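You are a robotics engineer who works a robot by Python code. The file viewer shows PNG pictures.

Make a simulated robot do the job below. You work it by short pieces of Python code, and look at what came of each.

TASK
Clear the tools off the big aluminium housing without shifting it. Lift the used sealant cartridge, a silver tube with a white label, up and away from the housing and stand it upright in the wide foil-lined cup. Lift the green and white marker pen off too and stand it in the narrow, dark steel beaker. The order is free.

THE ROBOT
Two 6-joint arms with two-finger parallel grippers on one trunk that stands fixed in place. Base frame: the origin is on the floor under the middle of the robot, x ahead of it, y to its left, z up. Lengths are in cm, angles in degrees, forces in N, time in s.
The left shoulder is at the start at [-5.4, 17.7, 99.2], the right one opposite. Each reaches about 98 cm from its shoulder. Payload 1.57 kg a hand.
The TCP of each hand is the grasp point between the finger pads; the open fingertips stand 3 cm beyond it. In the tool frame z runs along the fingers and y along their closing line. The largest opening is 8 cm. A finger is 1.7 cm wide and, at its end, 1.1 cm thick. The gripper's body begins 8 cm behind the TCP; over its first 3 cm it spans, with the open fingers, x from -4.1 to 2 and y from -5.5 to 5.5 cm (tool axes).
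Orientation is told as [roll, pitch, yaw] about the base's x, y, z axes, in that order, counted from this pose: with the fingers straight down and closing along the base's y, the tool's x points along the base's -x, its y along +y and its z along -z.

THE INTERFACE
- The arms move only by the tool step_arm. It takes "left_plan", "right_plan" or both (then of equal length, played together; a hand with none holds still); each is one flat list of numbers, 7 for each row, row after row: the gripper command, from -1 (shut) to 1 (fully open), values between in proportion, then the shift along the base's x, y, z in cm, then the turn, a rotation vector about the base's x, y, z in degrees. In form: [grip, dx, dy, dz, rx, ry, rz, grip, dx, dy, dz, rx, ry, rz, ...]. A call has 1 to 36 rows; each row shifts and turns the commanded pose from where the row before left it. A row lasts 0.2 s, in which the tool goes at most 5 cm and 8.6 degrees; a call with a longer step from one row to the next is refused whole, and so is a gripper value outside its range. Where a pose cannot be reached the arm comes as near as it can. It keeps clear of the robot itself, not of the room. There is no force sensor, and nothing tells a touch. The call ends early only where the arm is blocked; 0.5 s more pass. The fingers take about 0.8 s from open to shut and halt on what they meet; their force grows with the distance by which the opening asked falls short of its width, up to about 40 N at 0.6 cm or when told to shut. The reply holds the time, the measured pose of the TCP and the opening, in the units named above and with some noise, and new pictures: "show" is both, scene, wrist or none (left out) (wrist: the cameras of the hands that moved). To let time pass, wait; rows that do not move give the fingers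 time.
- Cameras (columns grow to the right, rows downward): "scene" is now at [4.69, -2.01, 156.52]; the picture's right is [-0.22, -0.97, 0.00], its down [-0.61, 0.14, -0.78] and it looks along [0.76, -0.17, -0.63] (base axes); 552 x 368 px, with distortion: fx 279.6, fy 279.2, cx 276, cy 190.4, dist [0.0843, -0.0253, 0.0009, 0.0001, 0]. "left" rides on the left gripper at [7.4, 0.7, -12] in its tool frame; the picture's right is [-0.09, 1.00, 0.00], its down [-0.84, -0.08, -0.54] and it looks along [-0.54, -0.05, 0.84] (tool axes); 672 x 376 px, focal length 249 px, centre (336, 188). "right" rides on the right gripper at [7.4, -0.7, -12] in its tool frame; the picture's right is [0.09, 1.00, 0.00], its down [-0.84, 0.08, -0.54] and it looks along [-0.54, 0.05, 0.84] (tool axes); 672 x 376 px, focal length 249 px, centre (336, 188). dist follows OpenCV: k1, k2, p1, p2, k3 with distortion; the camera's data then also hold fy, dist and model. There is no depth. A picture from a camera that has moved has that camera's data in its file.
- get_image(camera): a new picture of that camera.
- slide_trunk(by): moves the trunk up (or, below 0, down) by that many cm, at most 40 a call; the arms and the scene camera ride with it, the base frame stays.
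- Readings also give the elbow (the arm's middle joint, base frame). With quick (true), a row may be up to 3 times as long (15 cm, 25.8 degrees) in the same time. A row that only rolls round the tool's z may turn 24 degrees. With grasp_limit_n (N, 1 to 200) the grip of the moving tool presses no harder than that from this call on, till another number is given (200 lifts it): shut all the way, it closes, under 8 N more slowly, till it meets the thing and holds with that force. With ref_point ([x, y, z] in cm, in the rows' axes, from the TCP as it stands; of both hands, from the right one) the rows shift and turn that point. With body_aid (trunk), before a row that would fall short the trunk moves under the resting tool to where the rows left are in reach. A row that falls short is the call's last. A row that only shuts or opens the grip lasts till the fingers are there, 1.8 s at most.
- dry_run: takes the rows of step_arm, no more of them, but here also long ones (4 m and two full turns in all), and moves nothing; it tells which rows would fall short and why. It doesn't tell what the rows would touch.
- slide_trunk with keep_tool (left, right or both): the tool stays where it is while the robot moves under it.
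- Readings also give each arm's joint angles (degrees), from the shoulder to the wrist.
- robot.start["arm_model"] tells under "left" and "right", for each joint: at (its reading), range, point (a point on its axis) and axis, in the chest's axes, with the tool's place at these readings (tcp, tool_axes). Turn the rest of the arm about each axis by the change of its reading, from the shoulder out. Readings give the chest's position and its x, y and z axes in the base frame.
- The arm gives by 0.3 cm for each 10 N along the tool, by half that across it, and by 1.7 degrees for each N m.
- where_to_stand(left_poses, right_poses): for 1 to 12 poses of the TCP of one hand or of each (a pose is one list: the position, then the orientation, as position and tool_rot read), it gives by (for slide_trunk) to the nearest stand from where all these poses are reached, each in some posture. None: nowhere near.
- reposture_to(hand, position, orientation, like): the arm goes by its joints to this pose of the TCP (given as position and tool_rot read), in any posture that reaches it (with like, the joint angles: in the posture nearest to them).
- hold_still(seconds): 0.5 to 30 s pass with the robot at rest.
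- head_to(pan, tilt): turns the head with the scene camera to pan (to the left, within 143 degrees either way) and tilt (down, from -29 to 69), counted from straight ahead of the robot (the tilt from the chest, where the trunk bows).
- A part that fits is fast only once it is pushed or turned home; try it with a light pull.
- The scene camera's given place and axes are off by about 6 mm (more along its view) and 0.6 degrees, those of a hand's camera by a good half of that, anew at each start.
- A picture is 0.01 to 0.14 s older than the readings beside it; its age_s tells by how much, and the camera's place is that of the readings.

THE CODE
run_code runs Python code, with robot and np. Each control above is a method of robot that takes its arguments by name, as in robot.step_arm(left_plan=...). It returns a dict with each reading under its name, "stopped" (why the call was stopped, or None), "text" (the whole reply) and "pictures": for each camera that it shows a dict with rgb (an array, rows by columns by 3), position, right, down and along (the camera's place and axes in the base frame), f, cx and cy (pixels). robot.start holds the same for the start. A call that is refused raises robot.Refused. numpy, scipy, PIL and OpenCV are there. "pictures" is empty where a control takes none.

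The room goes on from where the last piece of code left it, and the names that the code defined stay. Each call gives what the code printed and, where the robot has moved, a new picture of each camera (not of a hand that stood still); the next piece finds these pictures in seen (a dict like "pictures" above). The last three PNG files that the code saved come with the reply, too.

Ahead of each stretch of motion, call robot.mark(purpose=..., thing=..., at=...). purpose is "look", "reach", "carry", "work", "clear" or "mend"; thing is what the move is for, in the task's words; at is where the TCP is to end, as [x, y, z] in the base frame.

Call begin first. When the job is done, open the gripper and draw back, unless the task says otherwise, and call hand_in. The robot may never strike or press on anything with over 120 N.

Request:
begin()

```text
The code runs in /workdir/runs/start0.
t: 0.0
left_position: [47.86, 5.61, 107.94]
left_tool_rot: [0.1, 0.0, 0.1]
left_finger_gap: 7.99
left_joint angles: [-14.0, 14.4, 0.0, 81.5, -2.0, 82.1, 14.1]
left_elbow: [7.47, 15.84, 130.82]
right_position: [45.97, -38.07, 106.52]
right_tool_rot: [0.1, 0.0, 0.0]
right_finger_gap: 7.98
right_joint angles: [23.6, 15.9, 0.0, 84.2, 3.3, 82.5, -23.8]
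right_elbow: [7.7, -21.72, 130.74]
trunk travel left (down, up): [-27.5, 5.3]
chest position: [-8.32, -0.04, 99.76]
chest axes: [[0.9899, -0.0002, -0.1418], [0.0002, 1.0, 0.0], [0.1418, 0.0, 0.9899]]
head pan, tilt: [-12.9, 38.8]
at 0 s; pictures: scene, right, left
```

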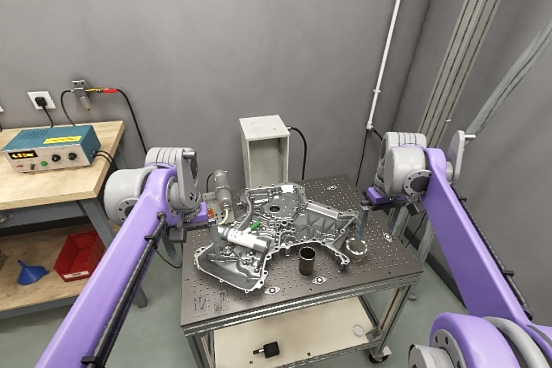

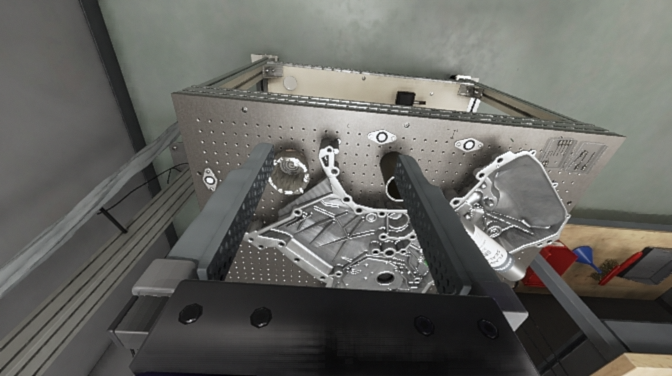

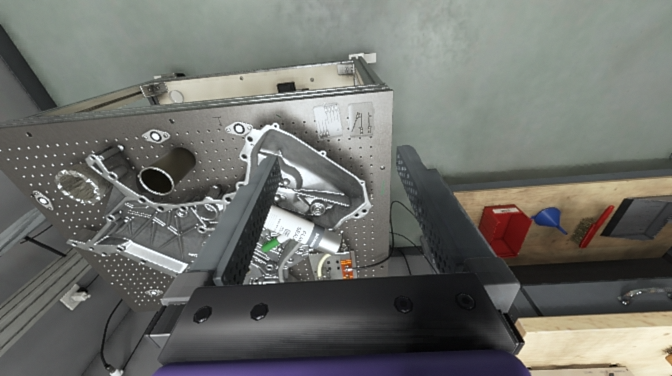

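```python
from PIL import Image
import cv2, os
print(os.getcwd())
S=robot.start
print(S.keys())
for k,p in S['pictures'].items():
    print(k,{a:(b if a!='rgb' else b.shape) for a,b in p.items()})
print(S['arm_model'])
def crop(p,box,s,name):
    im=Image.fromarray(p['rgb'] if isinstance(p,dict) else p).crop(box)
    im=im.resize((int(im.width*s),int(im.height*s)),Image.BICUBIC); im.save(name)
crop(S['pictures']['scene'],(170,160,430,330),5,'a.png')
crop(S['pictures']['right'],(220,110,590,310),4,'b.png')
crop(S['pictures']['left'],(30,100,400,300),4,'c.png')
```

```text
/workdir/runs/start0
dict_keys(['stopped', 'text', 't', 'left_position', 'left_tool_rot', 'left_finger_gap', 'left_joint angles', 'left_elbow', 'right_position', 'right_tool_rot', 'right_finger_gap', 'right_joint angles', 'right_elbow', 'trunk travel left (down, up)', 'chest position', 'chest axes', 'head pan, tilt', 'pictures', 'arm_model'])
scene {'position': array([  4.69,  -2.01, 156.52]), 'right': array([-0.2234, -0.9747,  0.    ]), 'down': array([-0.6114,  0.1401, -0.7788]), 'along': array([ 0.7591, -0.174 , -0.6273]), 'f': 279.6, 'cx': 276.0, 'cy': 190.4, 'fy': 279.2, 'dist': array([ 0.0843, -0.0253,  0.0009,  0.0001,  0.    ]), 'model': 'radial', 'age_s': 0.032, 'rgb': (368, 552, 3)}
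right {'position': array([ 38.61, -38.68, 118.66]), 'right': array([-9.170e-02,  9.958e-01,  8.000e-04]), 'down': array([0.8372, 0.0766, 0.5416]), 'along': array([ 0.5393,  0.0504, -0.8406]), 'f': 249.1, 'cx': 336.0, 'cy': 188.0, 'age_s': 0.043, 'rgb': (376, 672, 3)}
left {'position': array([ 40.62,   6.14, 119.92]), 'right': array([ 9.190e-02,  9.958e-01, -6.000e-04]), 'down': array([ 0.8376, -0.0771,  0.5409]), 'along': array([ 0.5386, -0.0502, -0.8411]), 'f': 249.1, 'cx': 336.0, 'cy': 188.0, 'age_s': 0.044, 'rgb': (376, 672, 3)}
{'left': {'at': [-13.95, 14.44, 0.0, 81.47, -1.98, 82.09, 14.08], 'range': [[-129.0, 129.0], [-52.0, 84.0], [0.0, 0.0], [28.0, 167.0], [-164.0, 164.0], [-115.0, 115.0], [-172.0, 172.0]], 'point': [[3.0, 17.66, -16.19], [3.0, 17.66, 0.0], [5.49, 17.04, 9.97], [11.31, 15.59, 33.24], [41.71, 8.04, 37.93], [51.42, 5.63, 37.93], [52.34, 5.63, 31.5]], 'axis': [[0.0, 0.0, 1.0], [0.0, 0.0, 0.0], [0.0, 0.0, 0.0], [0.0, 0.0, 0.0], [-0.9705, 0.2412, 0.0], [0.241, 0.9699, 0.0345], [-0.1419, 0.0, 0.9899]], 'slides': [False, False, False, False, False, False, False], 'tcp': [54.54, 5.63, 16.15], 'tool_axes': [[-0.9899, 0.0002, -0.1419], [0.0002, 1.0, 0.0], [0.1419, 0.0, -0.9899]]}, 'right': {'at': [23.58, 15.92, 0.0, 84.17, 3.29, 82.5, -23.78], 'range': [[-129.0, 129.0], [-52.0, 84.0], [0.0, 0.0], [28.0, 167.0], [-164.0, 164.0], [-115.0, 115.0], [-172.0, 172.0]], 'point': [[3.0, -17.66, -16.19], [3.0, -17.66, 0.0], [5.59, -18.79, 9.9], [11.63, -21.42, 33.0], [40.51, -34.03, 36.22], [49.68, -38.03, 36.22], [50.6, -38.03, 29.79]], 'axis': [[0.0, 0.0, -1.0], [0.0, 0.0, 0.0], [0.0, 0.0, 0.0], [0.0, 0.0, 0.0], [0.9165, -0.4, 0.0], [0.3994, 0.915, 0.0573], [0.1424, -0.0001, -0.9898]], 'slides': [False, False, False, False, False, False, False], 'tcp': [52.81, -38.03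, 14.45], 'tool_axes': [[-0.9898, 0.0002, -0.1424], [0.0002, 1.0, -0.0001], [0.1424, -0.0001, -0.9898]]}}
at 0 s; pictures: a.png, b.png, c.png
```

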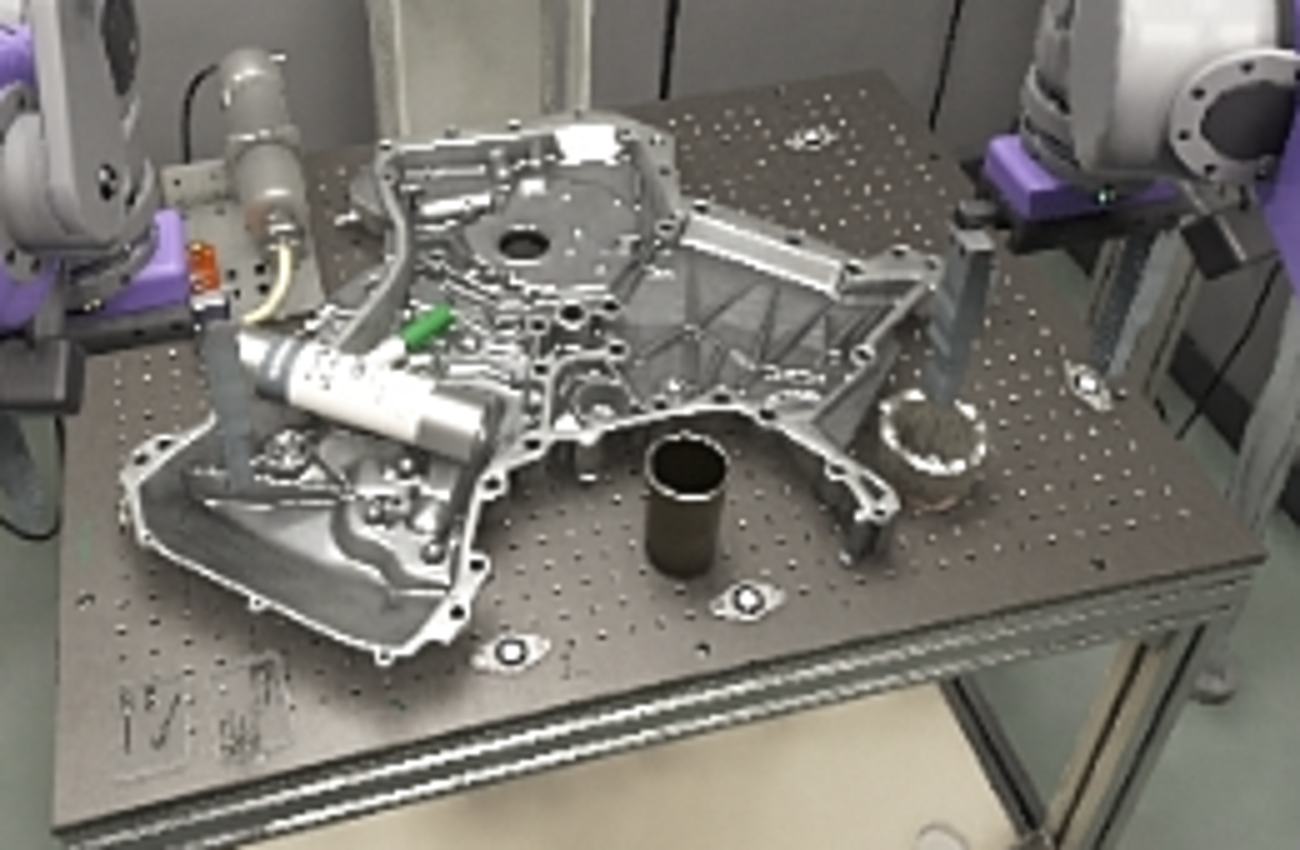

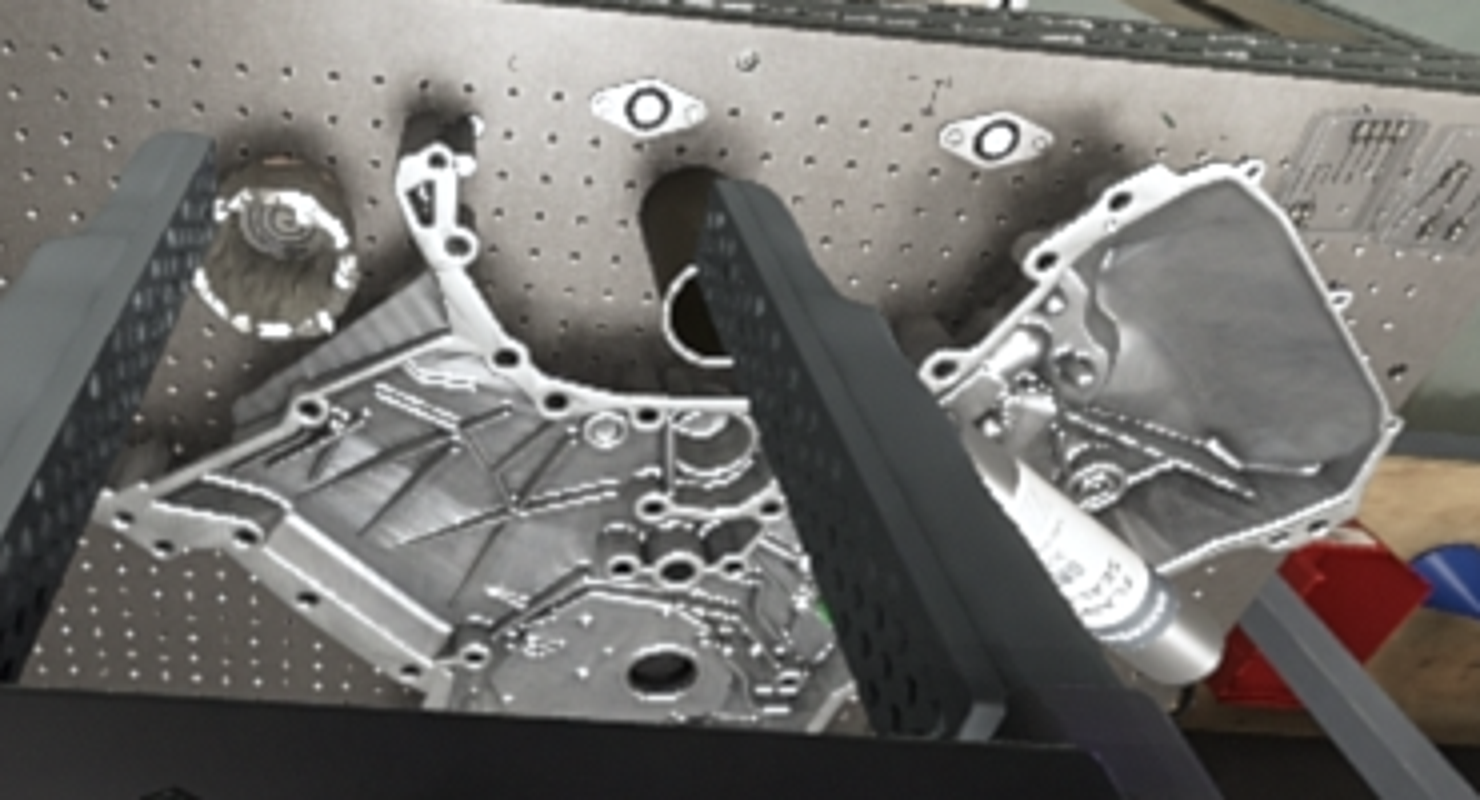

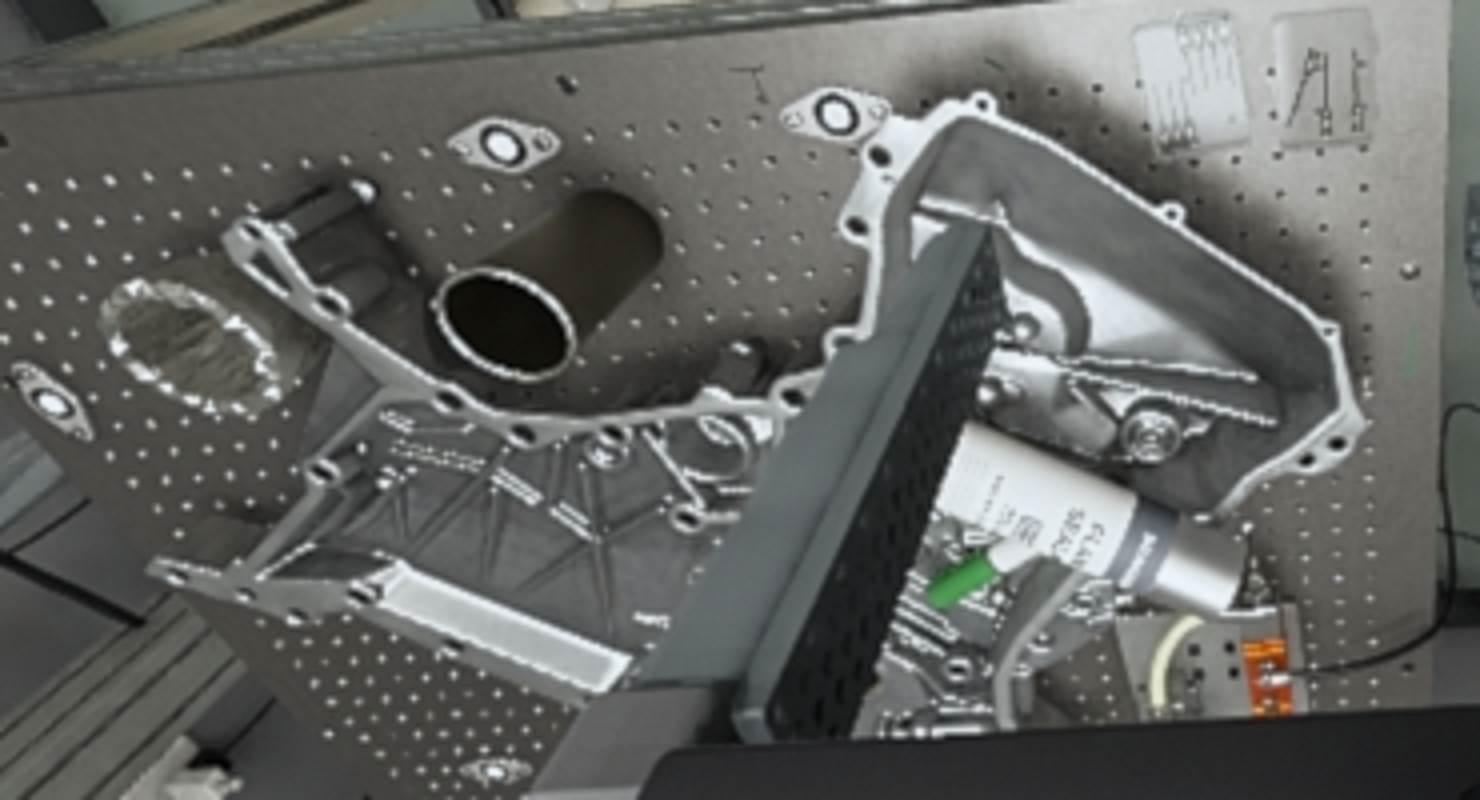

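```python
from scipy.spatial.transform import Rotation as Rot
from scipy.optimize import least_squares
from PIL import ImageDraw
np.set_printoptions(precision=2,suppress=True)
def Kd(p):
    K=np.array([[p['f'],0,p['cx']],[0,p.get('fy',p['f']),p['cy']],[0,0,1.]])
    return K,np.array(p.get('dist',np.zeros(5)),float)
def ray(p,u,v):
    K,d=Kd(p)
    x,y=cv2.undistortPoints(np.array([[[u,v]]],float),K,d)[0,0]
    r=np.array(p['right'])*x+np.array(p['down'])*y+np.array(p['along'])
    return np.array(p['position'],float),r/np.linalg.norm(r)
def proj(p,X):
    X=np.atleast_2d(np.array(X,float))-p['position']
    c=np.stack([X@p['right'],X@p['down'],X@p['along']],1)
    K,d=Kd(p)
    return cv2.projectPoints(c,np.zeros(3),np.zeros(3),K,d)[0][:,0]
def tri(obs):
    A=np.zeros((3,3));b=np.zeros(3)
    for p,u,v in obs:
        o,r=ray(p,u,v);M=np.eye(3)-np.outer(r,r);A+=M;b+=M@o
    X=np.linalg.solve(A,b)
    return X,[ (proj(p,X)[0]-[u,v]).round(1).tolist() for p,u,v in obs]
def onz(p,u,v,z):
    o,r=ray(p,u,v);return o+r*(z-o[2])/r[2]
P0=S['pictures'];sc,rc,lc=P0['scene'],P0['right'],P0['left']
def A(u,v):return (sc,170+u/5-.5,160+v/5-.5)
def B(u,v):return (rc,220+u/4-.5,110+v/4-.5)
def C(u,v):return (lc,30+u/4-.5,100+v/4-.5)
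pts={'ball1':[A(748,600),B(648,108),C(505,146)],
'ball2':[A(511,651),B(996,140),C(838,116)],
'ball3':[A(1087,384),C(53,403)],
'beaker':[A(686,465),B(716,315),C(505,324)],
'cup':[A(933,432),B(275,262),C(190,346)],
'h1':[A(457,612),B(1121,201),C(880,156)],
'h2':[A(478,566),B(1046,260),C(856,226)],
'h3':[A(384,655),B(1252,170),C(983,103)],
'h4':[A(258,603),B(1339,299),C(1173,213)],
'h5':[A(862,354),B(310,410),C(322,471)],
'h6':[A(880,510),B(437,159),C(252,232)],
'h7':[A(720,398),B(555,401),C(522,434)],
'h8':[A(160,444),B(1318,527),C(1307,459)],
'green':[A(450,316),C(930,598)],
'greenend':[A(405,341),C(992,564)],
'cartend':[A(248,350),B(1205,665),C(1238,570)],
}
for k,o in pts.items():print(k,*tri(o))
```

```text
ball1 [ 54.42 -28.58  75.34] [[1.7, -1.1], [1.5, -0.3], [2.7, -0.7]]
ball2 [ 54.29 -12.47  75.58] [[1.5, -1.6], [0.9, -0.9], [2.8, -1.2]]
ball3 [ 65.28 -58.24  77.08] [[-0.0, -0.4], [0.2, -0.7]]
beaker [ 59.74 -25.75  83.59] [[2.6, -1.4], [2.9, -2.1], [4.3, 0.6]]
cup [ 61.26 -44.49  80.05] [[2.6, -0.9], [3.4, -0.5], [3.0, 0.0]]
h1 [54.62 -9.15 80.5 ] [[1.5, -1.7], [1.0, -1.3], [2.9, -1.1]]
h2 [ 57.67 -11.09  80.41] [[1.5, -1.8], [1.1, -1.5], [2.9, -1.1]]
h3 [52.78 -4.38 80.48] [[1.5, -1.7], [0.7, -1.2], [3.0, -1.2]]
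h4 [58.31  2.69 80.41] [[1.5, -2.2], [0.3, -2.1], [2.9, -1.2]]
h5 [ 69.26 -42.82  80.  ] [[2.6, -1.0], [3.5, -1.5], [2.8, 0.6]]
h6 [ 55.81 -37.88  80.09] [[2.1, -0.5], [2.4, 0.4], [2.7, -0.3]]
h7 [ 67.62 -31.13  80.07] [[2.4, -1.4], [2.6, -1.4], [3.4, -0.4]]
h8 [70.92  7.91 81.92] [[2.1, -1.8], [0.4, -0.5], [3.4, -2.0]]
green [ 76.15 -12.16  84.13] [[-0.3, -1.2], [-0.2, -2.3]]
greenend [74.54 -8.66 83.86] [[-0.1, -1.0], [-0.0, -1.8]]
cartend [76.42  2.78 84.65] [[-2.0, -2.7], [-0.4, -7.7], [-3.2, 2.6]]
at 0 s; pictures: none, as the robot has not moved
```

```python
def avg(cam,n=6):
    ps=[robot.get_image(camera=cam)['pictures'][cam] for i in range(n)]
    p=dict(ps[-1]);p['rgb']=np.mean([q['rgb'].astype(float) for q in ps],0).round().astype(np.uint8);return p
sc1,lc1,rc1=avg('scene'),avg('left'),avg('right')
print(sc1['position'],lc1['position'],rc1['position'])
def crop(p,box,s,name):
    im=Image.fromarray(p['rgb'] if isinstance(p,dict) else p).crop(box)
    im=im.resize((int(im.width*s),int(im.height*s)),Image.LANCZOS); im.save(name)
crop(sc1,(205,205,285,265),14,'a.png')
crop(rc1,(440,205,540,295),11,'b.png')
crop(lc1,(245,190,360,275),11,'c.png')
```

```text
[  4.69  -2.01 156.52] [ 40.62   6.14 119.92] [ 38.61 -38.68 118.66]
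at 0 s; pictures: a.png, b.png, c.png
```

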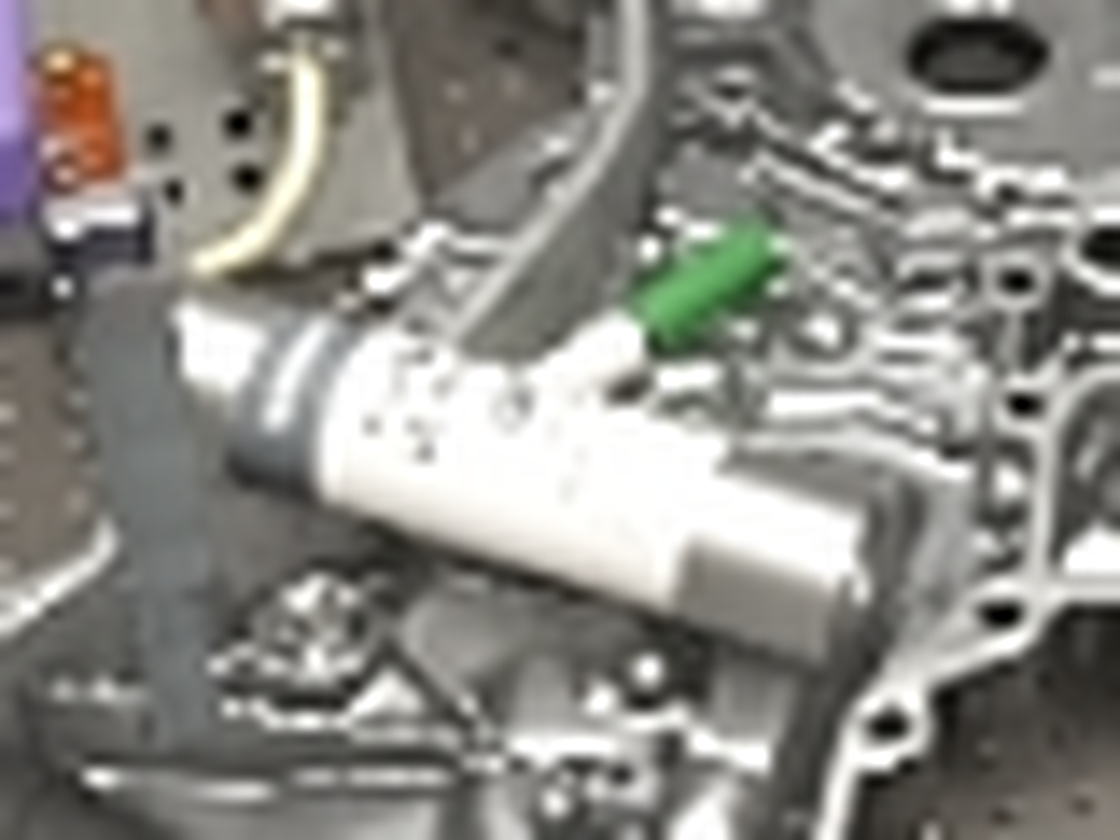

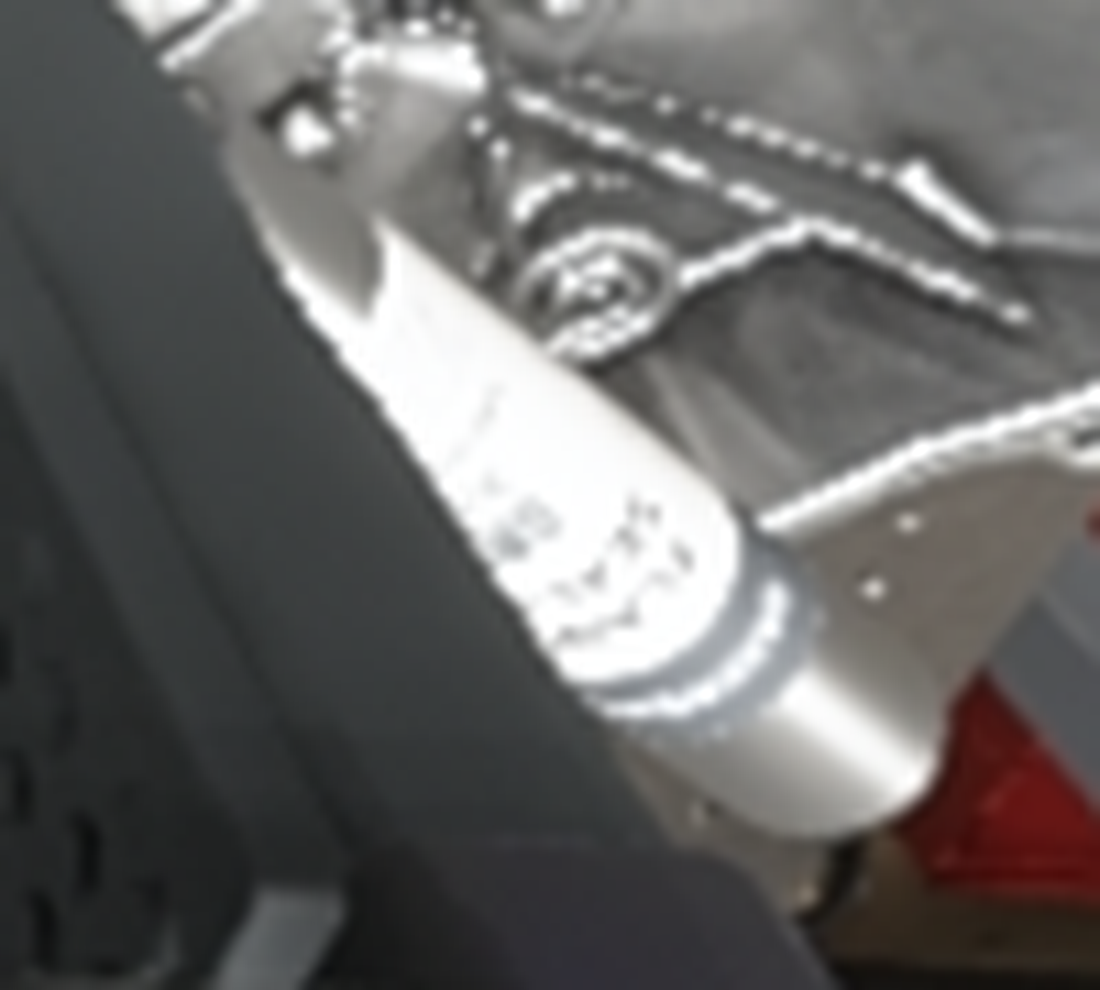

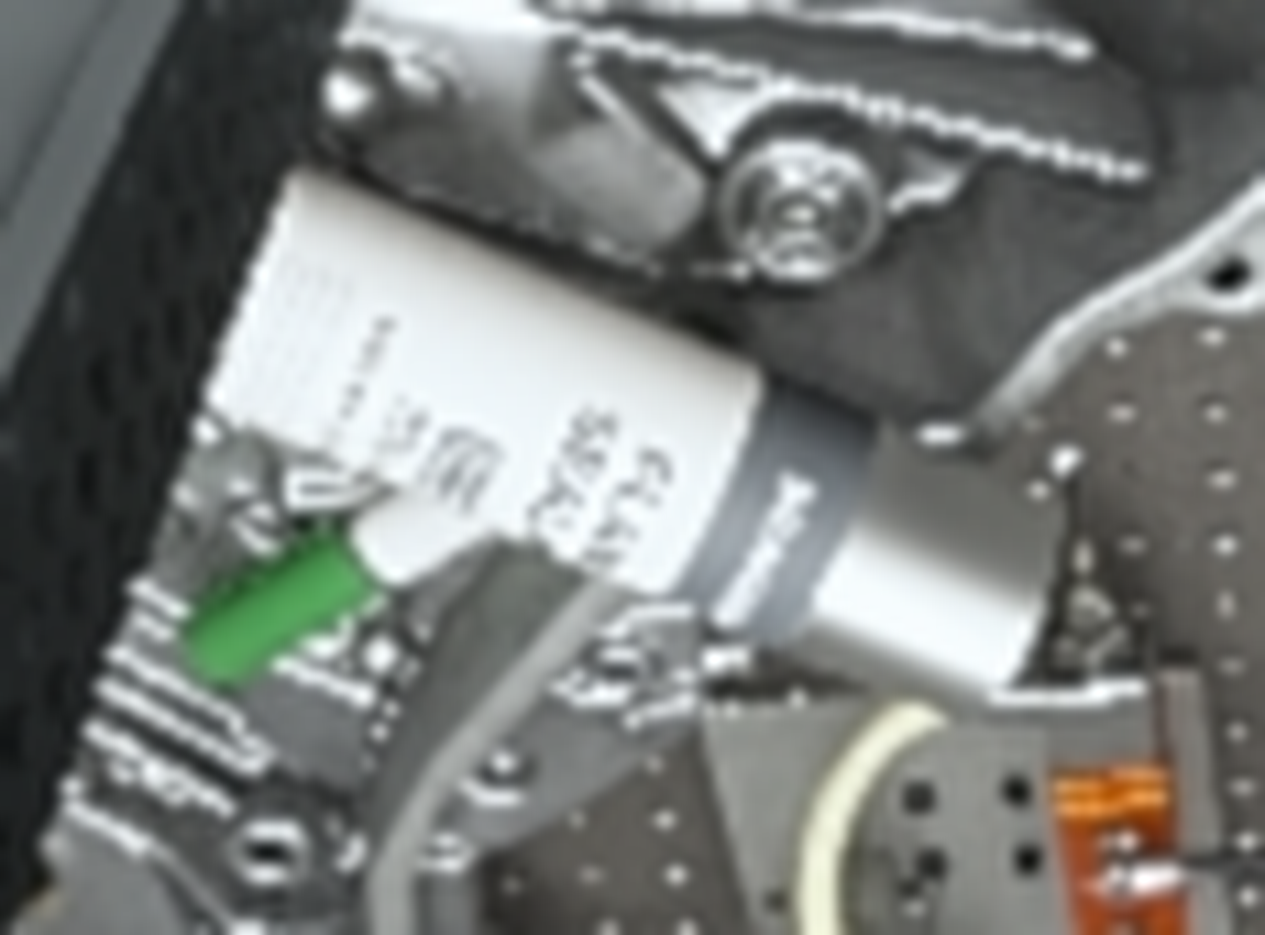

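```python
def adj(p,x):
    q=dict(p);R=Rot.from_rotvec(np.radians(x[3:6]))
    q['position']=p['position']+x[:3]
    for k in('right','down','along'):q[k]=R.apply(p[k])
    return q
use=['ball1','ball2','ball3','h1','h2','h3','h4','h5','h6','h7','h8','beaker']
pts['h8']=[A(160,444),B(1318,527),C(1338,443)]
pts['h9']=[A(492,484),B(944,370),C(838,345)]
pts['h10']=[A(533,443),C(793,397)]
pts['h11']=[A(617,350),B(652,508),C(687,519)]
pts['h12']=[A(853,272),B(246,536),C(365,597)]
pts['h13']=[A(765,414),B(506,357),C(448,400)]
pts['h14']=[A(836,470),B(457,246),C(330,303)]
pts['bore']=[A(523,243),B(662,672)]
pts['ball4']=[A(812,138),C(496,771)]
pts['scr']=[A(702,650),B(748,60),C(567,85)]
pts['scr2']=[A(86,600),B(1398,372),C(1410,270)]
use+=['h9','h10','h11','h12','h13','h14','bore','ball4','scr','scr2']
cams=[sc,rc,lc]
def ci(p):return [i for i,c in enumerate(cams) if c is p][0]
sig=[np.array([.45,.45,.45,.4,.4,.4]),np.array([.25]*3+[.25]*3),np.array([.25]*3+[.25]*3)]
def res(x,verb=False):
    cs=[adj(c,x[6*i:6*i+6]) for i,c in enumerate(cams)]
    r=[x[6*i:6*i+6]/sig[i] for i in range(3)]
    for j,k in enumerate(use):
        X=x[18+3*j:21+3*j];e=[proj(cs[ci(p)],X)[0]-[u,v] for p,u,v in pts[k]]
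        if verb:print(k,X,np.array(e).ravel())
        r+=[a/0.4 for a in e]
    return np.concatenate(r)
x0=np.concatenate([np.zeros(18)]+[tri(pts[k])[0] for k in use])
sol=least_squares(res,x0,loss='soft_l1');print(sol.x[:18].reshape(3,6));res(sol.x,True)
cs=[adj(c,sol.x[6*i:6*i+6]) for i,c in enumerate(cams)]
for k in['cup','green','greenend']:print(k,*tri([(cs[ci(p)],u,v) for p,u,v in pts[k]]))
```

```text
[[-0.13 -0.26  0.28 -0.18 -0.31 -0.85]
 [ 0.19  0.12 -0.8  -0.05  0.03  0.11]
 [-0.13 -0.04  0.22 -0.12  0.06 -0.12]]
ball1 [ 54.14 -29.06  75.93] [-0.35 -0.07 -0.09  0.02 -0.06 -0.1 ]
ball2 [ 54.18 -13.16  75.92] [-0.03 -0.09 -0.03  0.07  0.   -0.14]
ball3 [ 66.05 -61.    75.83] [-0.    0.1  -0.01  0.06]
h1 [54.57 -9.87 80.68] [-0.05  0.05 -0.01  0.08 -0.03 -0.06]
h2 [ 57.58 -11.8   80.66] [-0.1  -0.22 -0.05  0.09 -0.01 -0.26]
h3 [52.78 -5.09 80.58] [ 0.06  0.24  0.01  0.17 -0.02 -0.03]
h4 [58.34  1.98 80.52] [-0.22 -0.08 -0.03  0.04 -0.08 -0.1 ]
h5 [ 68.67 -43.16  80.64] [ 0.06  0.22  0.04 -0.22  0.    0.55]
h6 [ 55.39 -38.19  80.71] [-0.44  0.49 -0.13  0.43 -0.1  -0.22]
h7 [ 67.13 -31.68  80.66] [ 0.35 -0.1   0.05  0.19  0.07 -0.23]
h8 [71.54  8.6  80.64] [-3.65  2.66 -0.01  0.05 -0.36  0.2 ]
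beaker [ 59.39 -26.48  84.06] [ 1.08 -0.13  0.15 -0.86  0.12  0.91]
h9 [ 63.39 -14.29  80.93] [ 0.76 -0.34  0.09 -0.22  0.18  0.09]
h10 [ 66.26 -17.56  80.63] [-0.01  0.07 -0.01  0.04]
h11 [ 73.48 -25.78  80.55] [ 0.05 -0.14  0.03 -0.09  0.02  0.02]
h12 [ 77.72 -46.48  80.24] [-0.12 -0.45 -0.01 -0.11 -0.02 -0.07]
h13 [ 64.81 -34.27  80.7 ] [ 0.58  0.2   0.07  0.27  0.06 -0.09]
h14 [ 59.25 -37.01  80.61] [ 0.1   0.12  0.05 -0.14  0.01  0.27]
bore [ 88.1  -22.07  79.07] [-0.    0.12 -0.02  0.07]
ball4 [ 99.73 -52.85  75.76] [-0.02 -0.07 -0.01 -0.04]
scr [ 51.7  -25.09  75.61] [-0.2  -0.4  -0.08  0.01  0.   -0.25]
scr2 [64.89 13.02 75.51] [ 0.19 -0.09  0.03 -0.28  0.13  0.19]
cup [ 60.72 -44.74  80.76] [[-0.1, 0.1], [-0.1, 0.1], [-0.1, 0.0]]
green [ 80.08 -14.37  80.6 ] [[-0.1, -0.6], [-0.1, -1.0]]
greenend [ 78.71 -10.66  79.93] [[-0.0, -0.1], [-0.0, -0.2]]
at 0 s; pictures: none, as the robot has not moved
```

```python
scA,rcA,lcA=[dict(c,rgb=q['rgb']) for c,q in zip(cs,[sc1,rc1,lc1])]
def cp(p,x0,y0,s,L):return [(p,x0+u/s-.5,y0+v/s-.5) for u,v in L]
E=cp(scA,205,205,14,[(330,500),(500,562),(670,612),(820,665),(340,322),(480,362),(720,440)])+cp(rcA,440,205,11,[(385,222),(550,355),(740,520),(820,590)])+cp(lcA,245,190,11,[(300,172),(530,270),(760,368),(875,418),(250,425),(670,595),(780,640),(990,702)])
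def axis(x):
    az,el=np.radians(x[2:4]);return np.array([x[0],-5,x[1]]),np.array([np.cos(el)*np.cos(az),np.cos(el)*np.sin(az),np.sin(el)])
def rcyl(x):
    c,a=axis(x);r=[]
    for p,u,v in E:
        o,d=ray(p,u,v);n=np.cross(d,a);n/=np.linalg.norm(n);r.append(abs((o-c)@n)-x[4])
    return np.array(r)
s2=least_squares(rcyl,[71,83,60,0,2.4]);print(s2.x,s2.fun)
c,a=axis(s2.x);print(c,a)
def circ(c,a,r,n=60):
    e1=np.cross(a,[0.3,0.1,1]);e1/=np.linalg.norm(e1);e2=np.cross(a,e1);t=np.linspace(0,2*np.pi,n)
    return c+r*(np.outer(np.cos(t),e1)+np.outer(np.sin(t),e2))
def overlay(p,box,s,curves,name):
    im=Image.fromarray(p['rgb']).crop(box);im=im.resize((int(im.width*s),int(im.height*s)),Image.LANCZOS);d=ImageDraw.Draw(im)
    for cv in curves:
        uv=(proj(p,cv)+.5-box[:2])*s
        if len(uv)==1:d.ellipse([uv[0,0]-3,uv[0,1]-3,uv[0,0]+3,uv[0,1]+3],outline='red')
        else:d.line([tuple(q) for q in uv],fill='red',width=1)
    im.save(name)
cv=[circ(c+a*t,a,s2.x[4]) for t in(-10,-5,0,5,10)]
overlay(scA,(205,205,285,265),14,cv,'a.png')
overlay(rcA,(440,205,540,295),11,cv,'b.png')
overlay(lcA,(245,190,360,275),11,cv,'c.png')
```

```text
[73.18 82.45 55.4   0.94  2.17] [-0.06  0.14  0.05  0.16 -0.01  0.04 -0.08 -0.09  0.03  0.02  0.   -0.09
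 -0.07 -0.05 -0.05  0.1   0.1   0.11 -0.28]
[73.18 -5.   82.45] [0.57 0.82 0.02]
at 0 s; pictures: a.png, b.png, c.png
```

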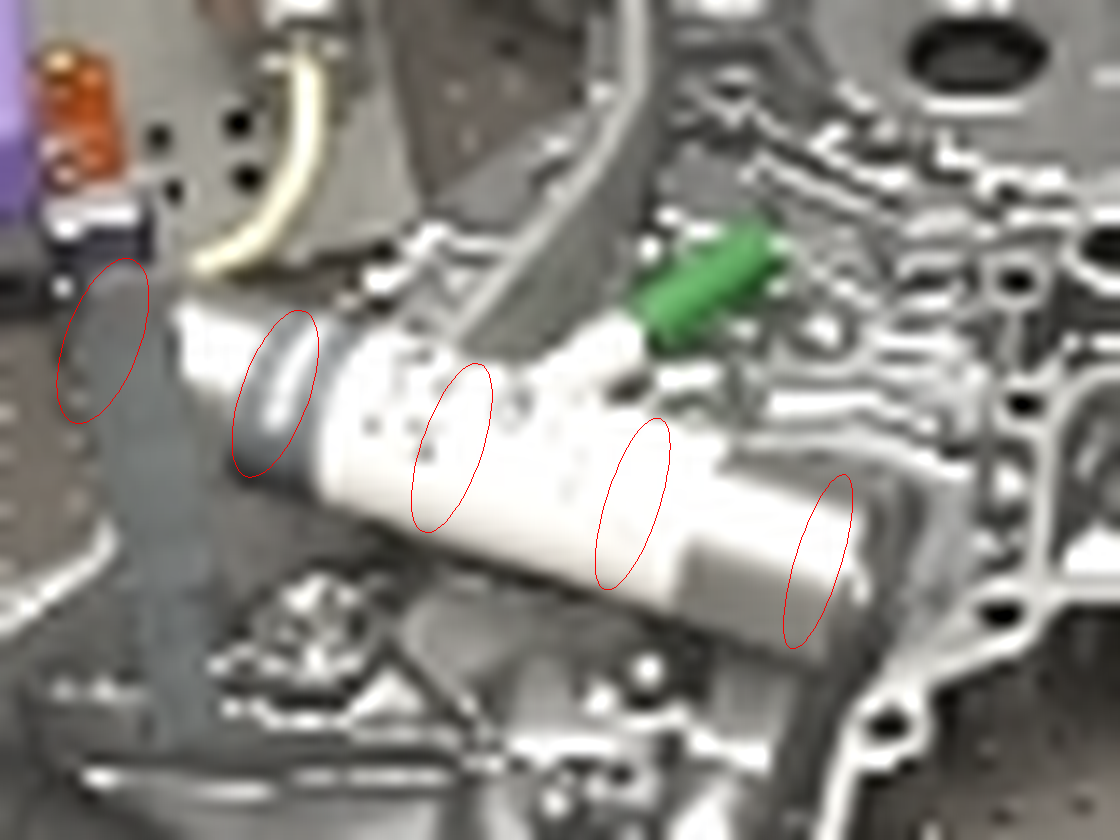

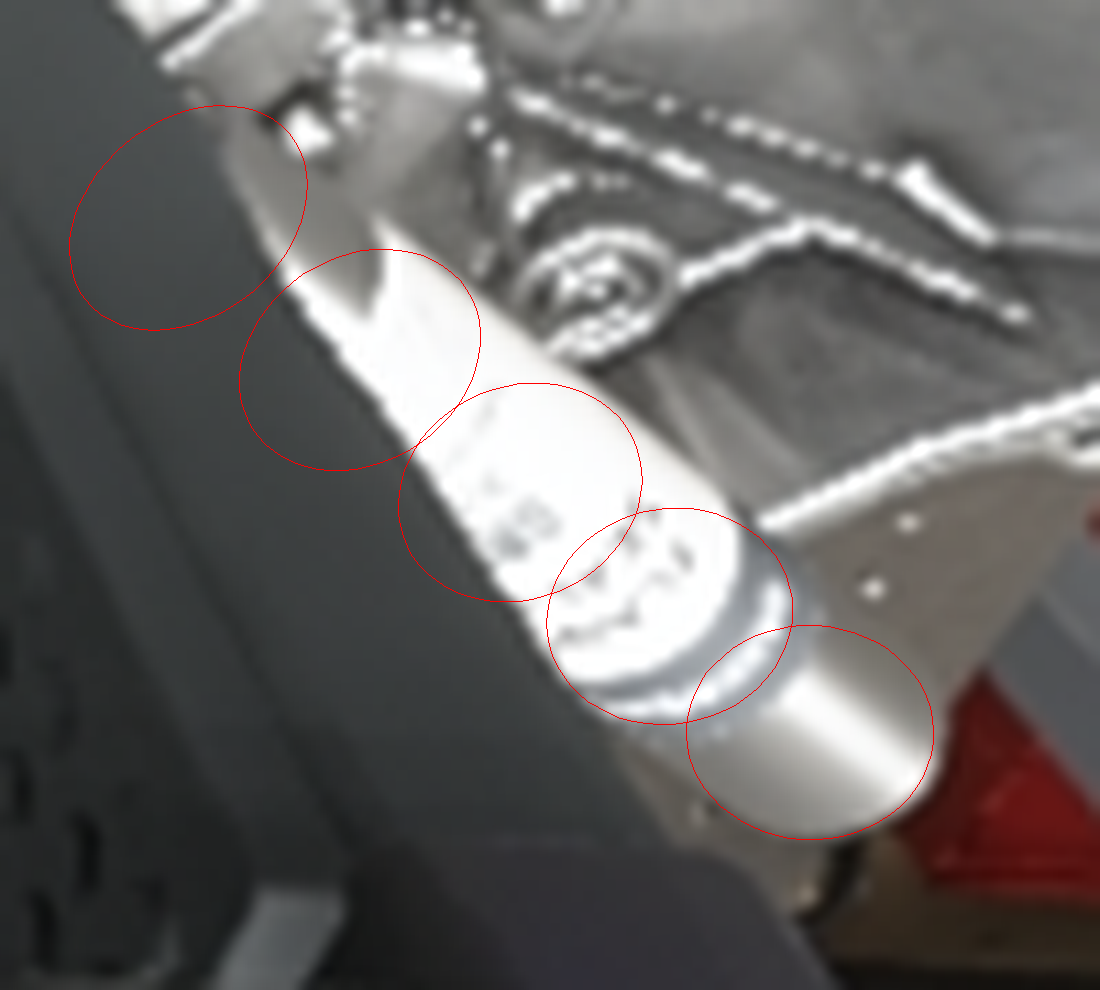

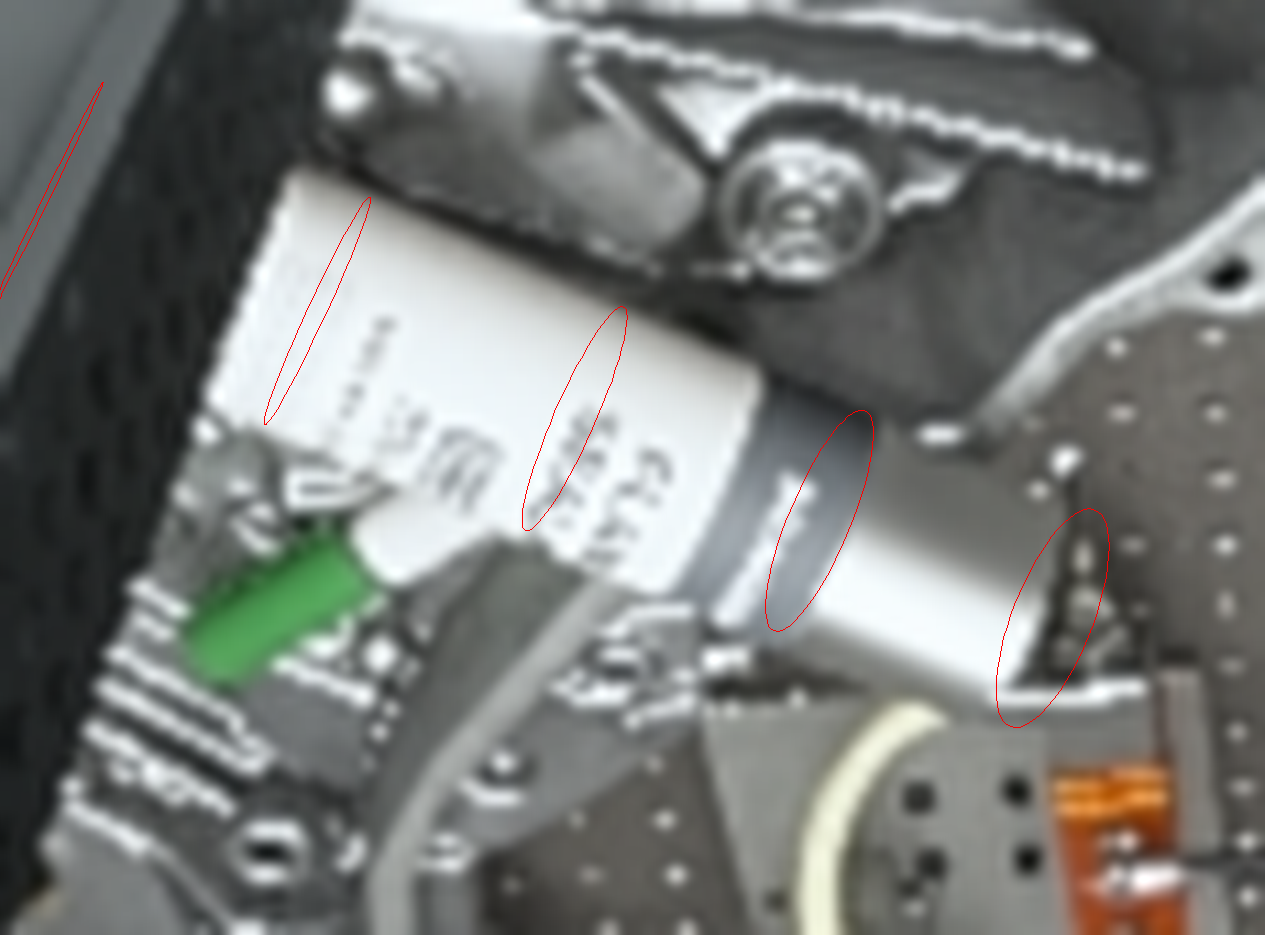

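```python
R0=np.diag([-1.,1,-1])
def rpy(R):return Rot.from_matrix(R@R0.T).as_euler('xyz',degrees=True)
def Rof(e):return Rot.from_euler('xyz',e,degrees=True).as_matrix()@R0
def unit(v):v=np.array(v,float);return v/np.linalg.norm(v)
def frame(z,x):
    z=unit(z);x=np.array(x,float);x=unit(x-z*(x@z));return np.stack([x,np.cross(z,x),z],1)
def pose(p,R):return [float(v) for v in list(p)+list(rpy(R))]
Z=np.array([0,0,1.]);ah=unit([a[0],a[1],0]);n=np.array([ah[1],-ah[0],0])
def gR(th,ph,sg=1):
    th,ph=np.radians([th,ph]);d=-np.cos(ph)*Z+np.sin(ph)*n
    return frame(np.cos(th)*d-np.sin(th)*ah,sg*ah)
for hand in('left','right'):
  for th in(0,15,30):
    for ph in(0,15,30):
        r=robot.where_to_stand(**{hand+'_poses':[pose(c+a*1,gR(th,ph))]})
        print(hand,th,ph,r['text'][:200].replace('\n',' | '))
```

```text
left 0 0 by: None
left 0 15 by: None
left 0 30 by: 0.0
left 15 0 by: None
left 15 15 by: None
left 15 30 by: None
left 30 0 by: None
left 30 15 by: None
left 30 30 by: None
right 0 0 by: None
right 0 15 by: None
right 0 30 by: None
right 15 0 by: None
right 15 15 by: None
right 15 30 by: None
right 30 0 by: None
right 30 15 by: None
right 30 30 by: None
at 0 s; pictures: scene
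```

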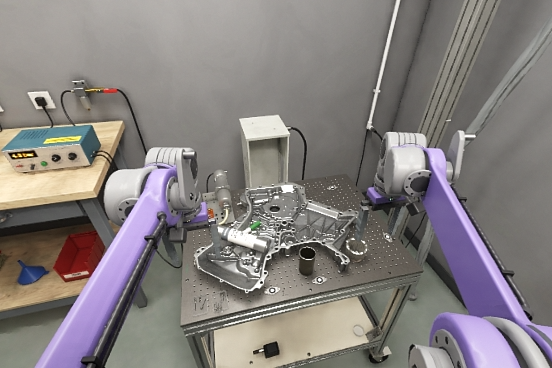

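```python
def wts(hand,poses):
    return robot.where_to_stand(**{hand+'_poses':poses})['by']
for z in(82,70,60,50):
  print(z,[(x,wts('left',[[x,17,z,0,0,0]])) for x in(64,68,70,72,74,76,80,85)])
for hand in('left','right'):
  for sg in(1,-1):
    for th in(-30,-15,0,10,20):
        print(hand,sg,th,[(ph,wts(hand,[pose(c+a*1,gR(th,ph,sg))])) for ph in(0,10,15,20,25,30,35,40,45)])
```

```text
82 [(64, 0.0), (68, None), (70, None), (72, None), (74, None), (76, None), (80, None), (85, None)]
70 [(64, 0.0), (68, None), (70, None), (72, None), (74, None), (76, None), (80, None), (85, None)]
60 [(64, 0.0), (68, None), (70, None), (72, None), (74, None), (76, None), (80, None), (85, None)]
50 [(64, -20.0), (68, None), (70, None), (72, None), (74, None), (76, None), (80, None), (85, None)]
left 1 -30 [(0, None), (10, None), (15, None), (20, None), (25, 0.0), (30, 0.0), (35, 0.0), (40, 0.0), (45, 0.0)]
left 1 -15 [(0, None), (10, None), (15, None), (20, None), (25, 0.0), (30, 0.0), (35, 0.0), (40, 0.0), (45, 0.0)]
left 1 0 [(0, None), (10, None), (15, None), (20, None), (25, None), (30, 0.0), (35, 0.0), (40, 0.0), (45, 0.0)]
left 1 10 [(0, None), (10, None), (15, None), (20, None), (25, None), (30, None), (35, 0.0), (40, 0.0), (45, 0.0)]
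left 1 20 [(0, None), (10, None), (15, None), (20, None), (25, None), (30, None), (35, None), (40, None), (45, 0.0)]
left -1 -30 [(0, None), (10, None), (15, None), (20, None), (25, 0.0), (30, 0.0), (35, 0.0), (40, 0.0), (45, 0.0)]
left -1 -15 [(0, None), (10, None), (15, None), (20, None), (25, 0.0), (30, 0.0), (35, 0.0), (40, 0.0), (45, 0.0)]
left -1 0 [(0, None), (10, None), (15, None), (20, None), (25, None), (30, 0.0), (35, 0.0), (40, 0.0), (45, 0.0)]
left -1 10 [(0, None), (10, None), (15, None), (20, None), (25, None), (30, None), (35, 0.0), (40, 0.0), (45, 0.0)]
left -1 20 [(0, None), (10, None), (15, None), (20, None), (25, None), (30, None), (35, None), (40, None), (45, 0.0)]
right 1 -30 [(0, None), (10, 0.0), (15, 0.0), (20, 0.0), (25, 0.0), (30, 0.0), (35, 0.0), (40, 0.0), (45, 0.0)]
right 1 -15 [(0, None), (10, None), (15, None), (20, 0.0), (25, 0.0), (30, 0.0), (35, 0.0), (40, 0.0), (45, 0.0)]
right 1 0 [(0, None), (10, None), (15, None), (20, None), (25, None), (30, None), (35, None), (40, None), (45, None)]
right 1 10 [(0, None), (10, None), (15, None), (20, None), (25, None), (30, None), (35, None), (40, None), (45, None)]
right 1 20 [(0, None), (10, None), (15, None), (20, None), (25, None), (30, None), (35, None), (40, None), (45, None)]
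right -1 -30 [(0, None), (10, 0.0), (15, 0.0), (20, 0.0), (25, 0.0), (30, 0.0), (35, 0.0), (40, 0.0), (45, 0.0)]
right -1 -15 [(0, None), (10, None), (15, None), (20, 0.0), (25, 0.0), (30, 0.0), (35, 0.0), (40, 0.0), (45, 0.0)]
right -1 0 [(0, None), (10, None), (15, None), (20, None), (25, None), (30, None), (35, None), (40, None), (45, None)]
right -1 10 [(0, None), (10, None), (15, None), (20, None), (25, None), (30, None), (35, None), (40, None), (45, None)]
right -1 20 [(0, None), (10, None), (15, None), (20, None), (25, None), (30, None), (35, None), (40, None), (45, None)]
at 0 s; pictures: scene
```

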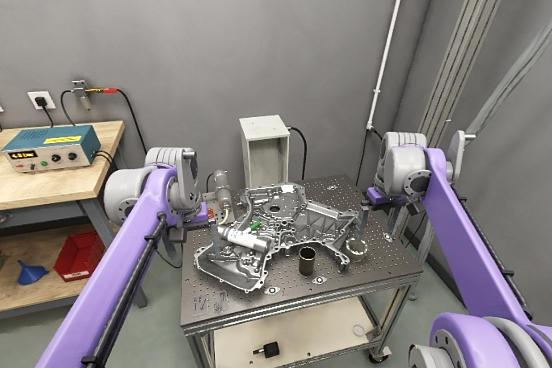

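```python
CH=np.array(S['chest position']);CA=np.array(S['chest axes'])
def ik(hand,p,R,flip=False):
    sy=17.66 if hand=='left' else -17.66
    W=CA@(np.array(p)-21.9*R[:,2]-CH)-[3,sy,0];Rc=CA@R
    q1=np.arctan2(W[1],W[0]);r=np.hypot(W[0],W[1])-10;z=W[2];D=np.hypot(r,z)
    L1,L2=34.33,31.67
    if D>L1+L2:return None
    b=np.arctan2(r,z);q2=b-np.arccos((L1**2+D*D-L2**2)/(2*L1*D));q4=b+np.arccos((L2**2+D*D-L1**2)/(2*L2*D))
    M=Rot.from_euler('z',-q1).as_matrix()@Rc
    M=M@np.array([[0,0,1],[0,1,0],[-1,0,0.]]).T.T
    zt=(Rot.from_euler('z',-q1).as_matrix()@Rc)
    base=np.array([[0,0,1],[0,1,0],[-1,0,0.]])
    e=Rot.from_matrix(zt@base.T).as_euler('XYX',degrees=True)
    s=1 if hand=='right' else -1
    return np.array([-s*np.degrees(q1),np.degrees(q2),np.degrees(q4),s*e[0],e[1],s*e[2],D])
print(ik('right',S['right_position'],Rof(S['right_tool_rot'])),S['right_joint angles'])
print(ik('left',S['left_position'],Rof(S['left_tool_rot'])),S['left_joint angles'])
for th,ph in((0,35),(-4,30),(-5,32),(-10,25)):
    R=gR(th,ph);print(th,ph,ik('right',c+a*1-R[:,2],R),ik('right',c+a*1-11*R[:,2],R))
for az in(-10,0,10,20):
    R=frame([np.cos(np.radians(az)),np.sin(np.radians(az)),0],Z);print(az,ik('right',[60.7,-44.7,88],R),ik('right',[60.7,-44.7,97],R))
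def T(sL=None,rL=None,lL=None):
    o=[]
    if sL:o+=cp(scA,205,205,14,[sL])
    if rL:o+=cp(rcA,440,205,11,[rL])
    if lL:o+=cp(lcA,245,190,11,[lL])
    return tri(o)
print('boss',T((318,635),(598,285),(800,212)))
print('knob',T((650,670),(305,132),(345,95)))
print('ribjoin',T(None,(815,228),(975,150)))
print('ribend',T(None,(1020,315),(1135,172)))
cv=[circ(np.array([60.72,-44.74,80.76]),Z,r) for r in(3.,3.7)]+[circ(np.array([59.39,-26.48,84.06]),Z,2.6),circ(np.array([59.39,-26.48,75.5]),Z,2.6),circ(np.array([60.72,-44.74,75.5]),Z,3.2)]
overlay(scA,(290,225,380,285),12,cv,'a.png')
overlay(rcA,(255,135,425,215),8,cv,'b.png')
overlay(lcA,(45,135,205,215),8,cv,'c.png')
```

```text
[ 23.6   15.93  84.46   3.38  82.57 -23.84  54.57] [23.6, 15.9, 0.0, 84.2, 3.3, 82.5, -23.8]
[-13.98  14.28  81.88  -2.08  82.12  14.24  54.87] [-14.0, 14.4, 0.0, 81.5, -2.0, 82.1, 14.1]
0 35 [-17.32  59.06 101.1  -33.08  62.6  151.68  61.62] [-21.52  46.23  98.64 -34.8   64.95 155.56  59.23]
-4 30 [-15.45  57.81 100.27 -24.99  60.82 146.58  61.53] [-18.68  44.41  97.2  -26.57  62.23 149.89  59.13]
-5 32 [-15.65  56.51 102.49 -26.4   58.98 147.27  60.77] [-19.03  42.76  99.87 -28.15  60.53 150.76  57.99]
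-10 25 [-13.02  56.   100.7  -14.86  58.14 140.06  61.05] [-14.96  41.9   97.31 -16.01  58.66 142.25  58.45]
-10 [ 26.93  48.55 150.76 115.96  18.61  66.66  41.49] [ 27.59  34.84 139.77 115.12  19.2   67.54  40.27]
0 [ 30.78  49.95 148.66 105.63  31.75  76.61  43.04] [ 31.5   36.69 138.12 105.33  32.44  76.98  41.84]
10 [ 34.    52.   145.33 101.45  44.69  80.38  45.33] [ 34.76  39.36 135.39 101.3   45.43  80.59  44.19]
20 [ 36.48  54.74 140.93  99.14  57.02  82.19  48.23] [ 37.24  42.78 131.68  99.06  57.77  82.33  47.15]
boss (array([72.41, -1.07, 77.5 ]), [[0.0, -0.4], [-0.1, 0.3], [0.1, -0.9]])
knob (array([68.41, -9.  , 78.43]), [[-0.0, -0.2], [-0.0, -0.1], [0.0, -0.2]])
ribjoin (array([70.87,  2.49, 77.67]), [[-0.1, 1.8], [-0.1, -1.8]])
ribend (array([70.84,  5.5 , 79.35]), [[-0.0, 0.2], [-0.0, -0.2]])
at 0 s; pictures: a.png, b.png, c.png
```

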